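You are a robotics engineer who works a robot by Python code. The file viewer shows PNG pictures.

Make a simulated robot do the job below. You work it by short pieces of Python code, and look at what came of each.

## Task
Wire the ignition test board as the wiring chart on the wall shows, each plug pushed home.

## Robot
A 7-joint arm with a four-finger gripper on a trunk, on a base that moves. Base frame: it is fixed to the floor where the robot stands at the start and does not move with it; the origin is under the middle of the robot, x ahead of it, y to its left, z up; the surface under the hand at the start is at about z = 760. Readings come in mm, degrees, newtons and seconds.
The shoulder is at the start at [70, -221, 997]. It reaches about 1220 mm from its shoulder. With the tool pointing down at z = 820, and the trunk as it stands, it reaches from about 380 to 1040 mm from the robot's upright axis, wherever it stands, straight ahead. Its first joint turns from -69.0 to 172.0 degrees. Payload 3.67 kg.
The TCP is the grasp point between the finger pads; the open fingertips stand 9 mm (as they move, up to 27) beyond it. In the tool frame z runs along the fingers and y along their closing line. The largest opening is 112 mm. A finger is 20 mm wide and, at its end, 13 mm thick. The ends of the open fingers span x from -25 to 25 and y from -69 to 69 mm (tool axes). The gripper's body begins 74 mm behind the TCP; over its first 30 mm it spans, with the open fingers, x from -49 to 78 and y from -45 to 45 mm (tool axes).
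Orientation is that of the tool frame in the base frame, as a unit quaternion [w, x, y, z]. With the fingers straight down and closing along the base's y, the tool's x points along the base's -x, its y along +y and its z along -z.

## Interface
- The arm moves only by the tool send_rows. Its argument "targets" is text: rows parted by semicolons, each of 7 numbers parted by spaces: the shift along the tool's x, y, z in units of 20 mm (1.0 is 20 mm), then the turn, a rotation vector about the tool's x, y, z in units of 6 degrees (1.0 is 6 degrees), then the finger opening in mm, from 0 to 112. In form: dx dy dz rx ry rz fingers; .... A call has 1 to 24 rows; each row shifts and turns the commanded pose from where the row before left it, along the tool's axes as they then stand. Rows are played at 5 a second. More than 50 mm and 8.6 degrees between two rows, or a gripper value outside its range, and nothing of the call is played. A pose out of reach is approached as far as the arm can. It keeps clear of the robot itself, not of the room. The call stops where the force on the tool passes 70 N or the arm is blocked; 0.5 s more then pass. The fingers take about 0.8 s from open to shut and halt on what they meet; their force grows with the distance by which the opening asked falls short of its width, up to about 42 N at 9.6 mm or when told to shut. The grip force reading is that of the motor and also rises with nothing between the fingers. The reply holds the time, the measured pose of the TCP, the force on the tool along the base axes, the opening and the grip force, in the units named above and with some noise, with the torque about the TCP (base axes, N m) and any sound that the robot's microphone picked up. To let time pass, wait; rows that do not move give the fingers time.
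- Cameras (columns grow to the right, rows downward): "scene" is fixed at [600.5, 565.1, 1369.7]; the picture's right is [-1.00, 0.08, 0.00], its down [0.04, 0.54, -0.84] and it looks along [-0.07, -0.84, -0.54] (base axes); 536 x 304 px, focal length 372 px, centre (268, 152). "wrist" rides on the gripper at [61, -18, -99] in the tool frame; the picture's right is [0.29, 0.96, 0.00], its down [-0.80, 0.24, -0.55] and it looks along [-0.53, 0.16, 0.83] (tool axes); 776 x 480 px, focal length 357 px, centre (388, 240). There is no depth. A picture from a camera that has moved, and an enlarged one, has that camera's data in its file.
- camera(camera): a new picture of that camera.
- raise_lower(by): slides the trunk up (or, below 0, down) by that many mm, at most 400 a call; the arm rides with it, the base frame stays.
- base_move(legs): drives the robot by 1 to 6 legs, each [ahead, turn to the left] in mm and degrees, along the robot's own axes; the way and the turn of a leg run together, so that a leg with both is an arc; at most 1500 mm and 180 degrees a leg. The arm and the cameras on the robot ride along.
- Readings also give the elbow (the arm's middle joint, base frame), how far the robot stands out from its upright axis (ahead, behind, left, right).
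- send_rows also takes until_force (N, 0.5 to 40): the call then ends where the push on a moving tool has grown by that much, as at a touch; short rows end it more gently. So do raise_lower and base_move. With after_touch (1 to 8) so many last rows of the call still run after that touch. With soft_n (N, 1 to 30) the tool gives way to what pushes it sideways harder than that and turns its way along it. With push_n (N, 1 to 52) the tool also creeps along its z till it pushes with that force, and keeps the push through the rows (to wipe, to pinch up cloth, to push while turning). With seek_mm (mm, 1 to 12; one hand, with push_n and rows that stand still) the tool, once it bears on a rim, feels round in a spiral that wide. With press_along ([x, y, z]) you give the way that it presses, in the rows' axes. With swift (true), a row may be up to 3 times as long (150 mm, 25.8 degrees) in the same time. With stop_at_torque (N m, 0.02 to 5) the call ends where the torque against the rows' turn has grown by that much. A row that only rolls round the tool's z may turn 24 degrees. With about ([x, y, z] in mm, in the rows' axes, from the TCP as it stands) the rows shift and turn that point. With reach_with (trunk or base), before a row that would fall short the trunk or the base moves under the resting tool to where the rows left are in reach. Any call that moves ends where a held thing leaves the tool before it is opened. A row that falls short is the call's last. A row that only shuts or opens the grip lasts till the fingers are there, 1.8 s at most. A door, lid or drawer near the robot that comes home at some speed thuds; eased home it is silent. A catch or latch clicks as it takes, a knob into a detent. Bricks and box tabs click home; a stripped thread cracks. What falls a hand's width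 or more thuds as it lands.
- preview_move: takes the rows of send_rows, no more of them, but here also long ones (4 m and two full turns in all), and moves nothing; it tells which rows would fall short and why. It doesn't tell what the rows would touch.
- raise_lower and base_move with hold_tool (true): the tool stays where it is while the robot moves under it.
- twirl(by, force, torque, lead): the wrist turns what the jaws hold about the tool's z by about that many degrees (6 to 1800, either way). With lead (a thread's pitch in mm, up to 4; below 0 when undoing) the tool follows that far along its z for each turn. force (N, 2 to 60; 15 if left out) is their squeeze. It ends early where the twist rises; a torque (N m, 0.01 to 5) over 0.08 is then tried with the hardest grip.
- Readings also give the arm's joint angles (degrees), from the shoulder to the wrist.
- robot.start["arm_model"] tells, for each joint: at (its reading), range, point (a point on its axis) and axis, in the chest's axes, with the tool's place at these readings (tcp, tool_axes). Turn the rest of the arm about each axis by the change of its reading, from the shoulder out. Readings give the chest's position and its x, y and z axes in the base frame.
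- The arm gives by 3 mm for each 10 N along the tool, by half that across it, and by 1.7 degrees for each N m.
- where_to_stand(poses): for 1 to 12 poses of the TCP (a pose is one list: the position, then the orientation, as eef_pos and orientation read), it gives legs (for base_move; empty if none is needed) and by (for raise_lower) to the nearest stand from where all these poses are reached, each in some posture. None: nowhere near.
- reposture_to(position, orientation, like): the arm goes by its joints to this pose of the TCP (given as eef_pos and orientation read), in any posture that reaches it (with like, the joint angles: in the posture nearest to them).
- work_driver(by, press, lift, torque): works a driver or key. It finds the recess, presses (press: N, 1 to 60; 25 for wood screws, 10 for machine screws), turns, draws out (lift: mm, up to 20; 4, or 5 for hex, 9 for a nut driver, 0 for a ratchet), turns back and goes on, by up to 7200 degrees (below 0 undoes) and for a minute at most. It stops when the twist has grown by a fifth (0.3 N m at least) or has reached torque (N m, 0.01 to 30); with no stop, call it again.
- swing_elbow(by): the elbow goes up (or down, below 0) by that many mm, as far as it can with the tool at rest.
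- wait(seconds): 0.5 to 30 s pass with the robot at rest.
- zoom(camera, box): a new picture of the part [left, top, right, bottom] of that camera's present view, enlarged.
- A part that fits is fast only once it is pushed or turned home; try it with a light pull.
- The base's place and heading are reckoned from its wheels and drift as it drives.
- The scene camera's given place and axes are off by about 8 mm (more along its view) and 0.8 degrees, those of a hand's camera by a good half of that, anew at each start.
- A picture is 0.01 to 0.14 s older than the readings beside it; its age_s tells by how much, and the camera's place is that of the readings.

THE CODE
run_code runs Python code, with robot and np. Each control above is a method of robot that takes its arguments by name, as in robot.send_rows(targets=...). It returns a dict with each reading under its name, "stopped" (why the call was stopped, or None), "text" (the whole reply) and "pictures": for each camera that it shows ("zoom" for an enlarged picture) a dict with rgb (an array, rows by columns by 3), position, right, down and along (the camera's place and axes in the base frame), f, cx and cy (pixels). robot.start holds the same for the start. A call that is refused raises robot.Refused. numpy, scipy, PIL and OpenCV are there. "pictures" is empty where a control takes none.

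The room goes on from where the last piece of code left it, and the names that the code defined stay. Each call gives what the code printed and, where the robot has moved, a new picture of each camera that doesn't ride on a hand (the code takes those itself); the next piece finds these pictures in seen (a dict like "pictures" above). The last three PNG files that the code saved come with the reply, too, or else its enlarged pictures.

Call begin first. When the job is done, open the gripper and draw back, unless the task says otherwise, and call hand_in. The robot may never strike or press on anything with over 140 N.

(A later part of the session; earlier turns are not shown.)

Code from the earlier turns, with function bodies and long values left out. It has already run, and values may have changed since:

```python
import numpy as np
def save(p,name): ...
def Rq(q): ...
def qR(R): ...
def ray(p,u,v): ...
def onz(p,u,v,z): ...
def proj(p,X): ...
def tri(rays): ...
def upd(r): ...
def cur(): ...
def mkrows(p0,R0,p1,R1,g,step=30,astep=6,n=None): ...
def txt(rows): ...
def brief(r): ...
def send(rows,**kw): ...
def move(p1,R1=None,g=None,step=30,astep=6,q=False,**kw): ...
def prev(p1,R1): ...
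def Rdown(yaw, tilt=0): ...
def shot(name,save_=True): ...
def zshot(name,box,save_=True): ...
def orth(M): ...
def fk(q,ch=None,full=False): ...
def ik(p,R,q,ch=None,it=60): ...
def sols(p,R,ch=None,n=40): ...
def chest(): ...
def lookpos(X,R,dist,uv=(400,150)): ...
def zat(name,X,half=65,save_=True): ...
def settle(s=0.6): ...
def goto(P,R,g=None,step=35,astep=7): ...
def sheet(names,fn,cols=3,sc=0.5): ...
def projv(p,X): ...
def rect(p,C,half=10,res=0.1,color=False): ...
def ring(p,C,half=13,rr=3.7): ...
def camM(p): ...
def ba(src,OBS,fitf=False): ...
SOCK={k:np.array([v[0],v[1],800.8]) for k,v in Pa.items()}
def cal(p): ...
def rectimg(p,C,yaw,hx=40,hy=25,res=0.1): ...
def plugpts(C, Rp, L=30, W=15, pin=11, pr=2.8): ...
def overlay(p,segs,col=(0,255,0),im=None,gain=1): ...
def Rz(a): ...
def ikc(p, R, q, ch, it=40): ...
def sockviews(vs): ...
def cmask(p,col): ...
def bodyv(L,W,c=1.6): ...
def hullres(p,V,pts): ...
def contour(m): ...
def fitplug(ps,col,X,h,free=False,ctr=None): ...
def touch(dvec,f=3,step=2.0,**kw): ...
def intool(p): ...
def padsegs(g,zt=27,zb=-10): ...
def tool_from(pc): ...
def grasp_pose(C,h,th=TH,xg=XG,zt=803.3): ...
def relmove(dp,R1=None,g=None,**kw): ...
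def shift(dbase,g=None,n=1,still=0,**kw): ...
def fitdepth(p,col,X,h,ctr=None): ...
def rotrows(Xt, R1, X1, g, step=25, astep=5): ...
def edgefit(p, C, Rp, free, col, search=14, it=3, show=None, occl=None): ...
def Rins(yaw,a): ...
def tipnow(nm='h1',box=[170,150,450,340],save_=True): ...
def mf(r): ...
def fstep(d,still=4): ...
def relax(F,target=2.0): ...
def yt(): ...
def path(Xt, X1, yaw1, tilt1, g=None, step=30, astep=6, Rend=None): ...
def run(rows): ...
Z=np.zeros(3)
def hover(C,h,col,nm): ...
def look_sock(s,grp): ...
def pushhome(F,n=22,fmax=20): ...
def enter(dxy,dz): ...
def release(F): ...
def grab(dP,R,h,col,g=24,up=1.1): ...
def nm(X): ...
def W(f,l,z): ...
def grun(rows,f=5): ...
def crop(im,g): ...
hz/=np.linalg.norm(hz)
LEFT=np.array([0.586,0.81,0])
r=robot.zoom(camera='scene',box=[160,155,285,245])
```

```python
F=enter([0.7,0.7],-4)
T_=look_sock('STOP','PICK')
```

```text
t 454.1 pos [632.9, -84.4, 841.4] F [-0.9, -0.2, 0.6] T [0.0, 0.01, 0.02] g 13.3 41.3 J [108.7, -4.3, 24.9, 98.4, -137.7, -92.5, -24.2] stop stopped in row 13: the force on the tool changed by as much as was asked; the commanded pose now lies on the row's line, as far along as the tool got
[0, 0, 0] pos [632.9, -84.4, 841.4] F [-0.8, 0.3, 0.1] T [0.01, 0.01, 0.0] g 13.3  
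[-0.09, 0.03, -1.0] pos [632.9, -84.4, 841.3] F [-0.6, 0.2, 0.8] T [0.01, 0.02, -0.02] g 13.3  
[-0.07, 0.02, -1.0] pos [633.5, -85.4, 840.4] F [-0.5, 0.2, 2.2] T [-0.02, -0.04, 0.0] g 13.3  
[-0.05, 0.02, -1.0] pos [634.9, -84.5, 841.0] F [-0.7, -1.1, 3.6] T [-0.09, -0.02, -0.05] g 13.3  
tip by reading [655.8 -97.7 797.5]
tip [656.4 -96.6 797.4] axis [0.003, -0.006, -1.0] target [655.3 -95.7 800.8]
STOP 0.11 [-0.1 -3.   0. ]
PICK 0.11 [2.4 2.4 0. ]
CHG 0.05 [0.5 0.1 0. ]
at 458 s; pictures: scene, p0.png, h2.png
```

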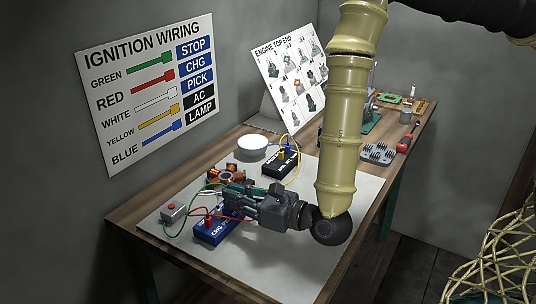

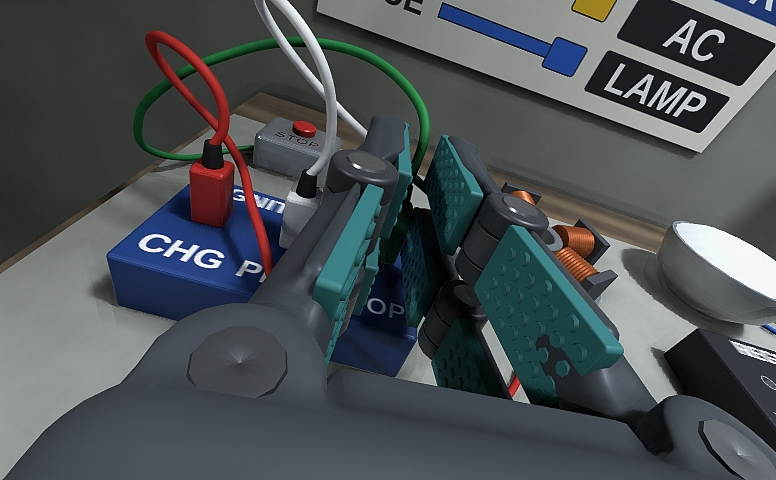

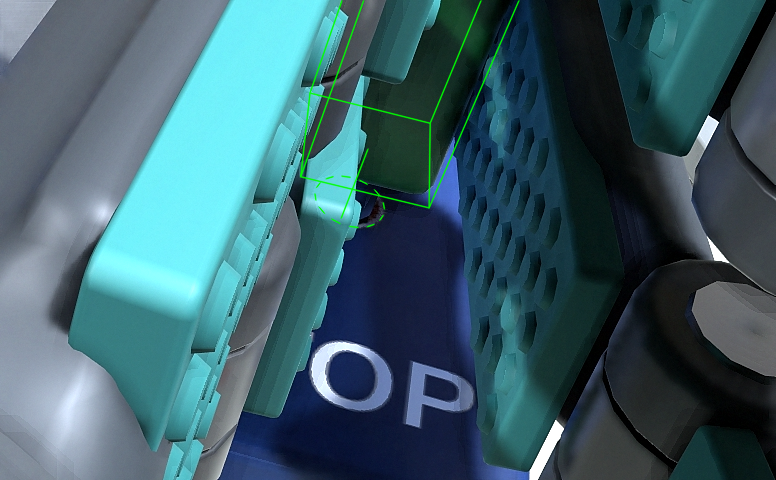

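```python
F=pushhome(F)
p,T_=tipnow('h2',[320,210,450,310])
r=robot.zoom(camera='scene',box=[160,160,285,250]); save(r['pictures']['zoom'],'a.png')
```

```text
[-0.08, -0.12, -1.0] pos [634.9, -84.6, 840.8] F [-0.5, -0.1, 3.2] T [-0.03, -0.04, -0.01] g 13.3  
[-0.05, -0.01, -1.0] pos [634.4, -84.6, 839.7] F [-0.8, -0.1, 4.7] T [-0.05, -0.05, 0.0] g 13.3  
[-0.09, -0.01, -1.0] pos [634.1, -84.4, 837.6] F [-0.9, 0.1, 6.6] T [-0.07, -0.13, -0.01] g 13.3  
[-0.1, 0.01, -1.0] pos [634.0, -84.4, 837.2] F [-0.9, 0.6, 8.2] T [-0.09, -0.13, 0.02] g 13.3  
[-0.1, 0.06, -1.0] pos [633.4, -83.5, 838.6] F [-1.4, -1.4, 8.5] T [-0.16, -0.11, -0.05] g 13.3  
[-0.16, -0.15, -1.0] pos [633.3, -83.6, 838.1] F [-1.4, -0.2, 10.0] T [-0.13, -0.15, -0.02] g 13.3  
[-0.16, -0.02, -1.0] pos [634.4, -83.8, 837.7] F [-1.6, 0.6, 10.8] T [-0.14, -0.15, -0.03] g 13.3  
[-0.18, 0.06, -1.0] pos [634.3, -84.4, 835.9] F [1.3, 0.7, 8.9] T [-0.1, -0.25, 0.06] g 13.3  
[0.15, 0.08, -1.0] pos [634.5, -83.7, 834.1] F [-1.1, 0.8, 8.6] T [-0.11, -0.15, 0.01] g 13.3  ['heard: snap']
[-0.12, 0.09, -1.0] pos [634.3, -84.2, 834.2] F [-1.3, 0.9, 9.6] T [-0.09, -0.14, -0.01] g 13.3  
[-0.14, 0.1, -1.0] pos [634.2, -84.2, 834.1] F [1.4, 1.3, 11.9] T [-0.11, -0.26, 0.02] g 13.3  
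[0.15, 0.14, -1.0] pos [634.2, -84.1, 834.1] F [-1.1, 1.0, 15.1] T [-0.15, -0.22, 0.01] g 13.3  
[-0.13, 0.11, -1.0] pos [634.1, -84.1, 834.1] F [-1.7, 1.1, 18.3] T [-0.15, -0.21, 0.03] g 13.3  
snap True
tip [657.7 -97.1 790.3] axis [0.017, -0.009, -1.0] by reading [655.6 -97.3 790.9]
at 470 s; pictures: scene, h2.png, a.png
```

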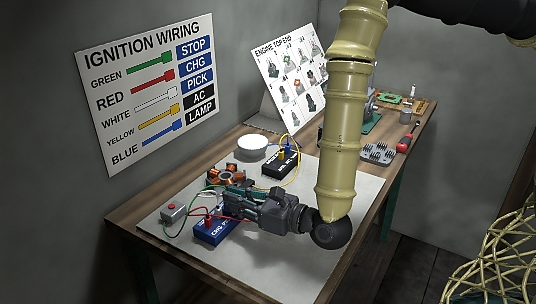

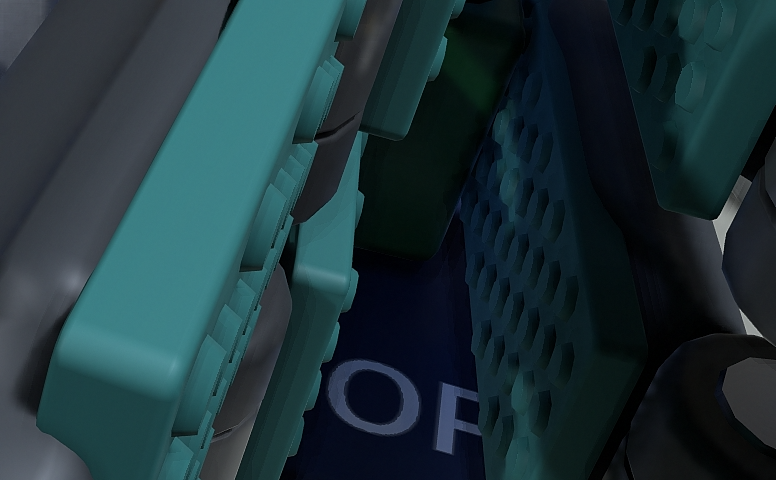

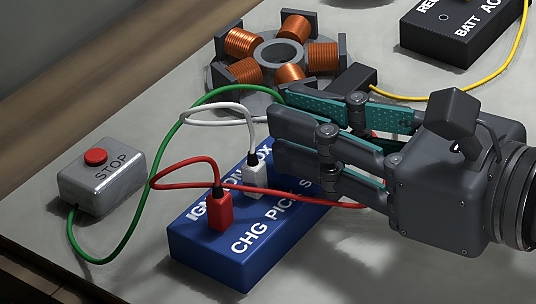

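```python
F=relax(F)
r=shift([0,0,0],g=19,still=4);brief(r)
tz=cur()[1][:,2]
r=shift(-tz*25+[0,0,2],n=6,still=1,until_force=3.5);brief(r)
rr=robot.zoom(camera='scene',box=[160,160,300,255]); save(rr['pictures']['zoom'],'a.png')
if not r['stopped']:
    r=shift(-tz*65+[0,0,6],n=10,still=2,until_force=3.5);brief(r)
rr=robot.zoom(camera='scene',box=[160,160,300,255]); save(rr['pictures']['zoom'],'b.png')
shot('p0');
```

```text
[-0.14, 0.09, 4.0] pos [634.4, -84.1, 834.2] F [-1.2, -1.1, 7.1] T [-0.13, -0.14, -0.04] g 13.3  
[-0.1, -0.09, 1.54] pos [634.4, -84.1, 834.3] F [1.1, -1.3, 3.7] T [-0.08, -0.17, -0.04] g 13.3  
[0.09, -0.11, 0.52] pos [634.4, -84.3, 834.3] F [2.2, 0.4, 0.8] T [-0.02, -0.16, 0.03] g 13.3  
t 474.2 pos [633.4, -83.7, 832.6] F [0.5, 0.3, -0.1] T [0.0, 0.01, 0.02] g 18.8 0.0 J [107.9, -5.1, 24.1, 97.7, -137.7, -92.6, -23.2] stop None
t 475.8 pos [610.5, -70.3, 835.3] F [0.1, -0.6, -0.1] T [0.04, 0.0, 0.0] g 18.8 0.1 J [108.5, -5.8, 25.3, 100.2, -136.5, -94.8, -22.4] stop None
t 479.0 pos [557.8, -36.9, 847.3] F [0.4, 0.7, 0.3] T [0.03, 0.04, -0.03] g 18.8 0.0 J [109.6, -8.0, 28.6, 105.3, -133.2, -100.2, -20.5] stop None
at 479 s; pictures: scene, a.png, b.png, p0.png
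```

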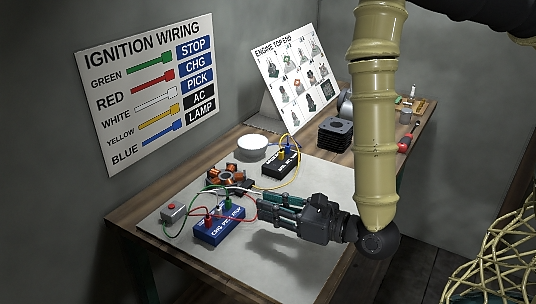

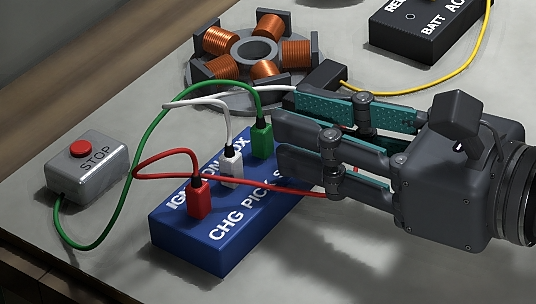

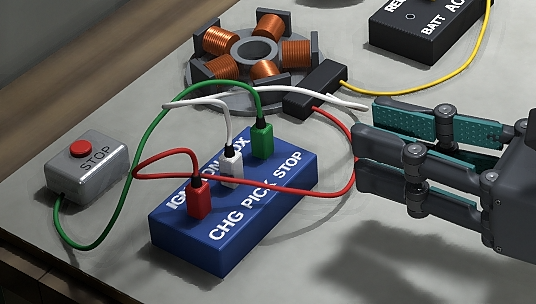

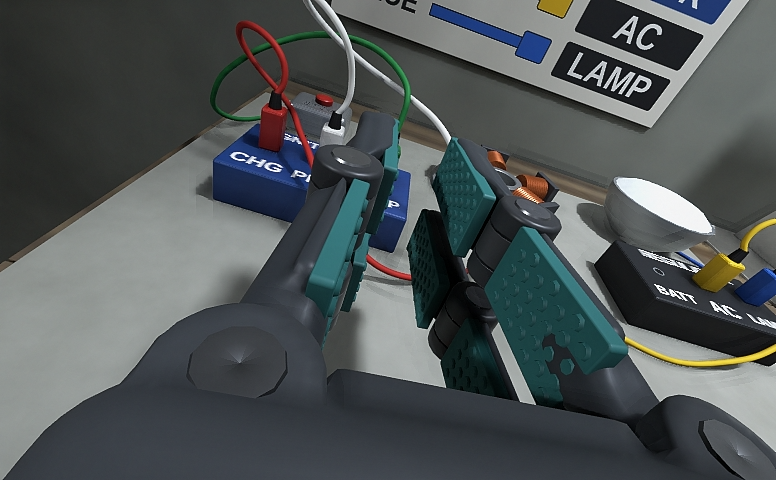

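```python
r=shift(-tz*15+[0,0,25],n=5,still=1,until_force=4)
r=shift([0,0,0],g=112,still=5);settle()
run(path(Z,np.array([555,-10,870.]),146,80))
zat('f1',SOCK['PICK']+[0,0,10],half=55)
run(path(Z,np.array([520,-20,930.]),146,80))
run(path(Z,np.array([410,-215,930.]),146,75))
run(path(Z,np.array([410,-215,885.]),146,75))
zat('f2',SOCK['AC']+[0,0,10],half=55)
r=robot.zoom(camera='scene',box=[65,5,235,185]); save(r['pictures']['zoom'],'a.png')
```

```text
t 484.9 pos [555.1, -9.3, 869.0] F [-0.6, -0.8, 0.4] T [-0.01, -0.03, 0.02] g 111.3 0.0 J [111.9, -6.9, 34.1, 105.0, -127.7, -97.4, -24.9] stop None
   elbow [342.2, -140.6, 1317.2]
t 486.4 pos [519.4, -20.3, 929.9] F [0.3, -0.2, -1.1] T [-0.01, -0.01, -0.02] g 111.3 0.0 J [119.2, -5.2, 36.3, 113.2, -124.5, -98.6, -24.2] stop None
   elbow [320.1, -154.3, 1377.0]
t 489.1 pos [410.4, -213.6, 931.0] F [-0.1, 0.5, 0.0] T [-0.02, -0.01, 0.03] g 111.3 0.0 J [126.9, 5.6, 22.5, 137.4, -133.9, -95.3, -9.7] stop None
   elbow [285.9, -260.1, 1437.9]
t 490.5 pos [408.5, -215.3, 885.2] F [-0.7, -0.2, 0.3] T [0.0, -0.02, 0.0] g 111.3 0.0 J [121.1, 4.0, 20.8, 135.0, -135.6, -97.1, -6.4] stop None
   elbow [314.2, -245.3, 1393.5]
at 490 s; pictures: scene, f1.png, f2.png, a.png
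```

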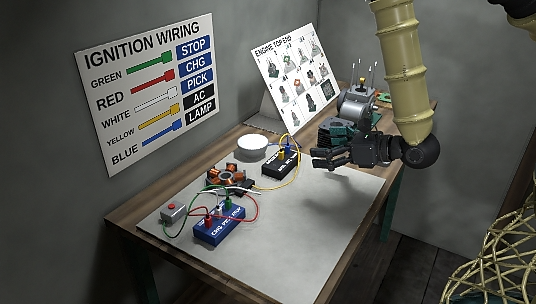

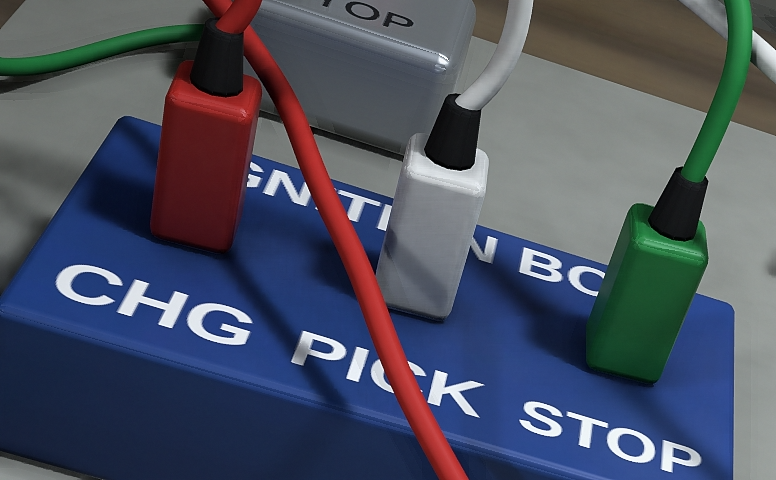

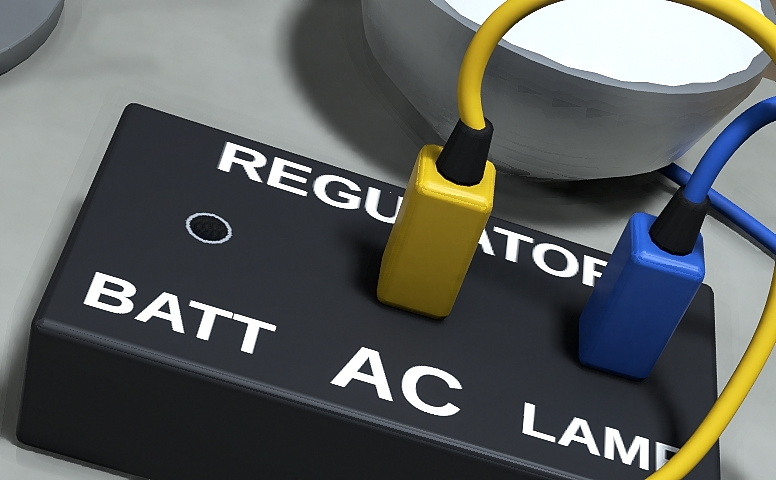

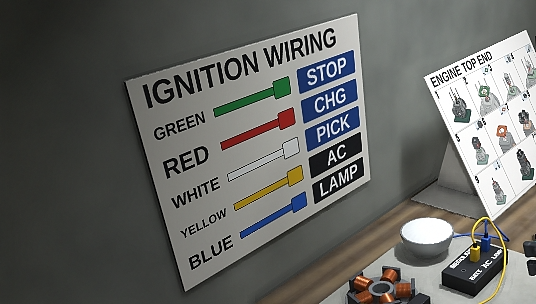

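```python
run(path(Z,np.array([420,-190,1020.]),146,45))
r=upd(robot.wait(seconds=4));print(r['text'])
r=robot.zoom(camera='scene',box=[150,120,330,255]); save(r['pictures']['zoom'],'a.png')
r=robot.zoom(camera='scene',box=[240,15,450,180]); save(r['pictures']['zoom'],'b.png')
```

```text
t 492.7 pos [423.4, -190.7, 1019.9] F [1.2, 0.6, 0.3] T [0.01, 0.01, 0.01] g 111.3 0.0 J [145.3, 20.9, 31.0, 134.3, -109.3, -64.1, -42.5] stop None
   elbow [157.1, -390.9, 1541.2]
time: 496.7
eef_pos: [423.3, -190.5, 1020.0]
orientation: [0.111, 0.884, -0.271, 0.366]
ft_force: [-0.5, 0.2, 0.5]
mean force: [0.02, 0.1, 0.15]
torque: [-0.06, -0.03, 0.01]
grip_width: 111.3
finger_force: 0.1
joint angles: [145.3, 20.9, 31.0, 134.3, -109.3, -64.2, -42.5]
elbow: [157.1, -390.9, 1541.2]
trunk travel left (down, up): [-600.0, 240.0]
robot x, y, heading: [-215.9, -1.0, 0.2]
stands out: [699.0, 280.0, 300.0, 479.0]
chest position: [-218.9, -2.8, 1152.2]
chest axes: [[1.0, 0.0013, -0.0002], [-0.0013, 1.0, 0.0003], [0.0002, -0.0003, 1.0]]
at 497 s; pictures: scene, a.png, b.png
```

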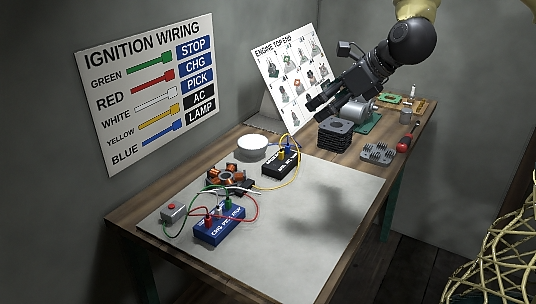

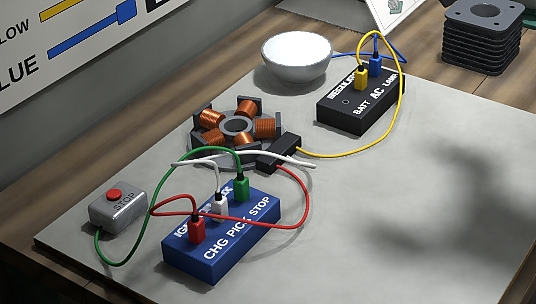

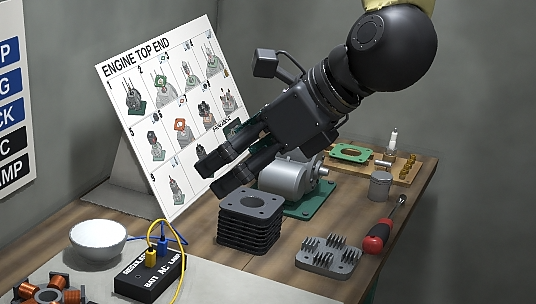

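Request:
hand_in()

```text
Handed in.
```

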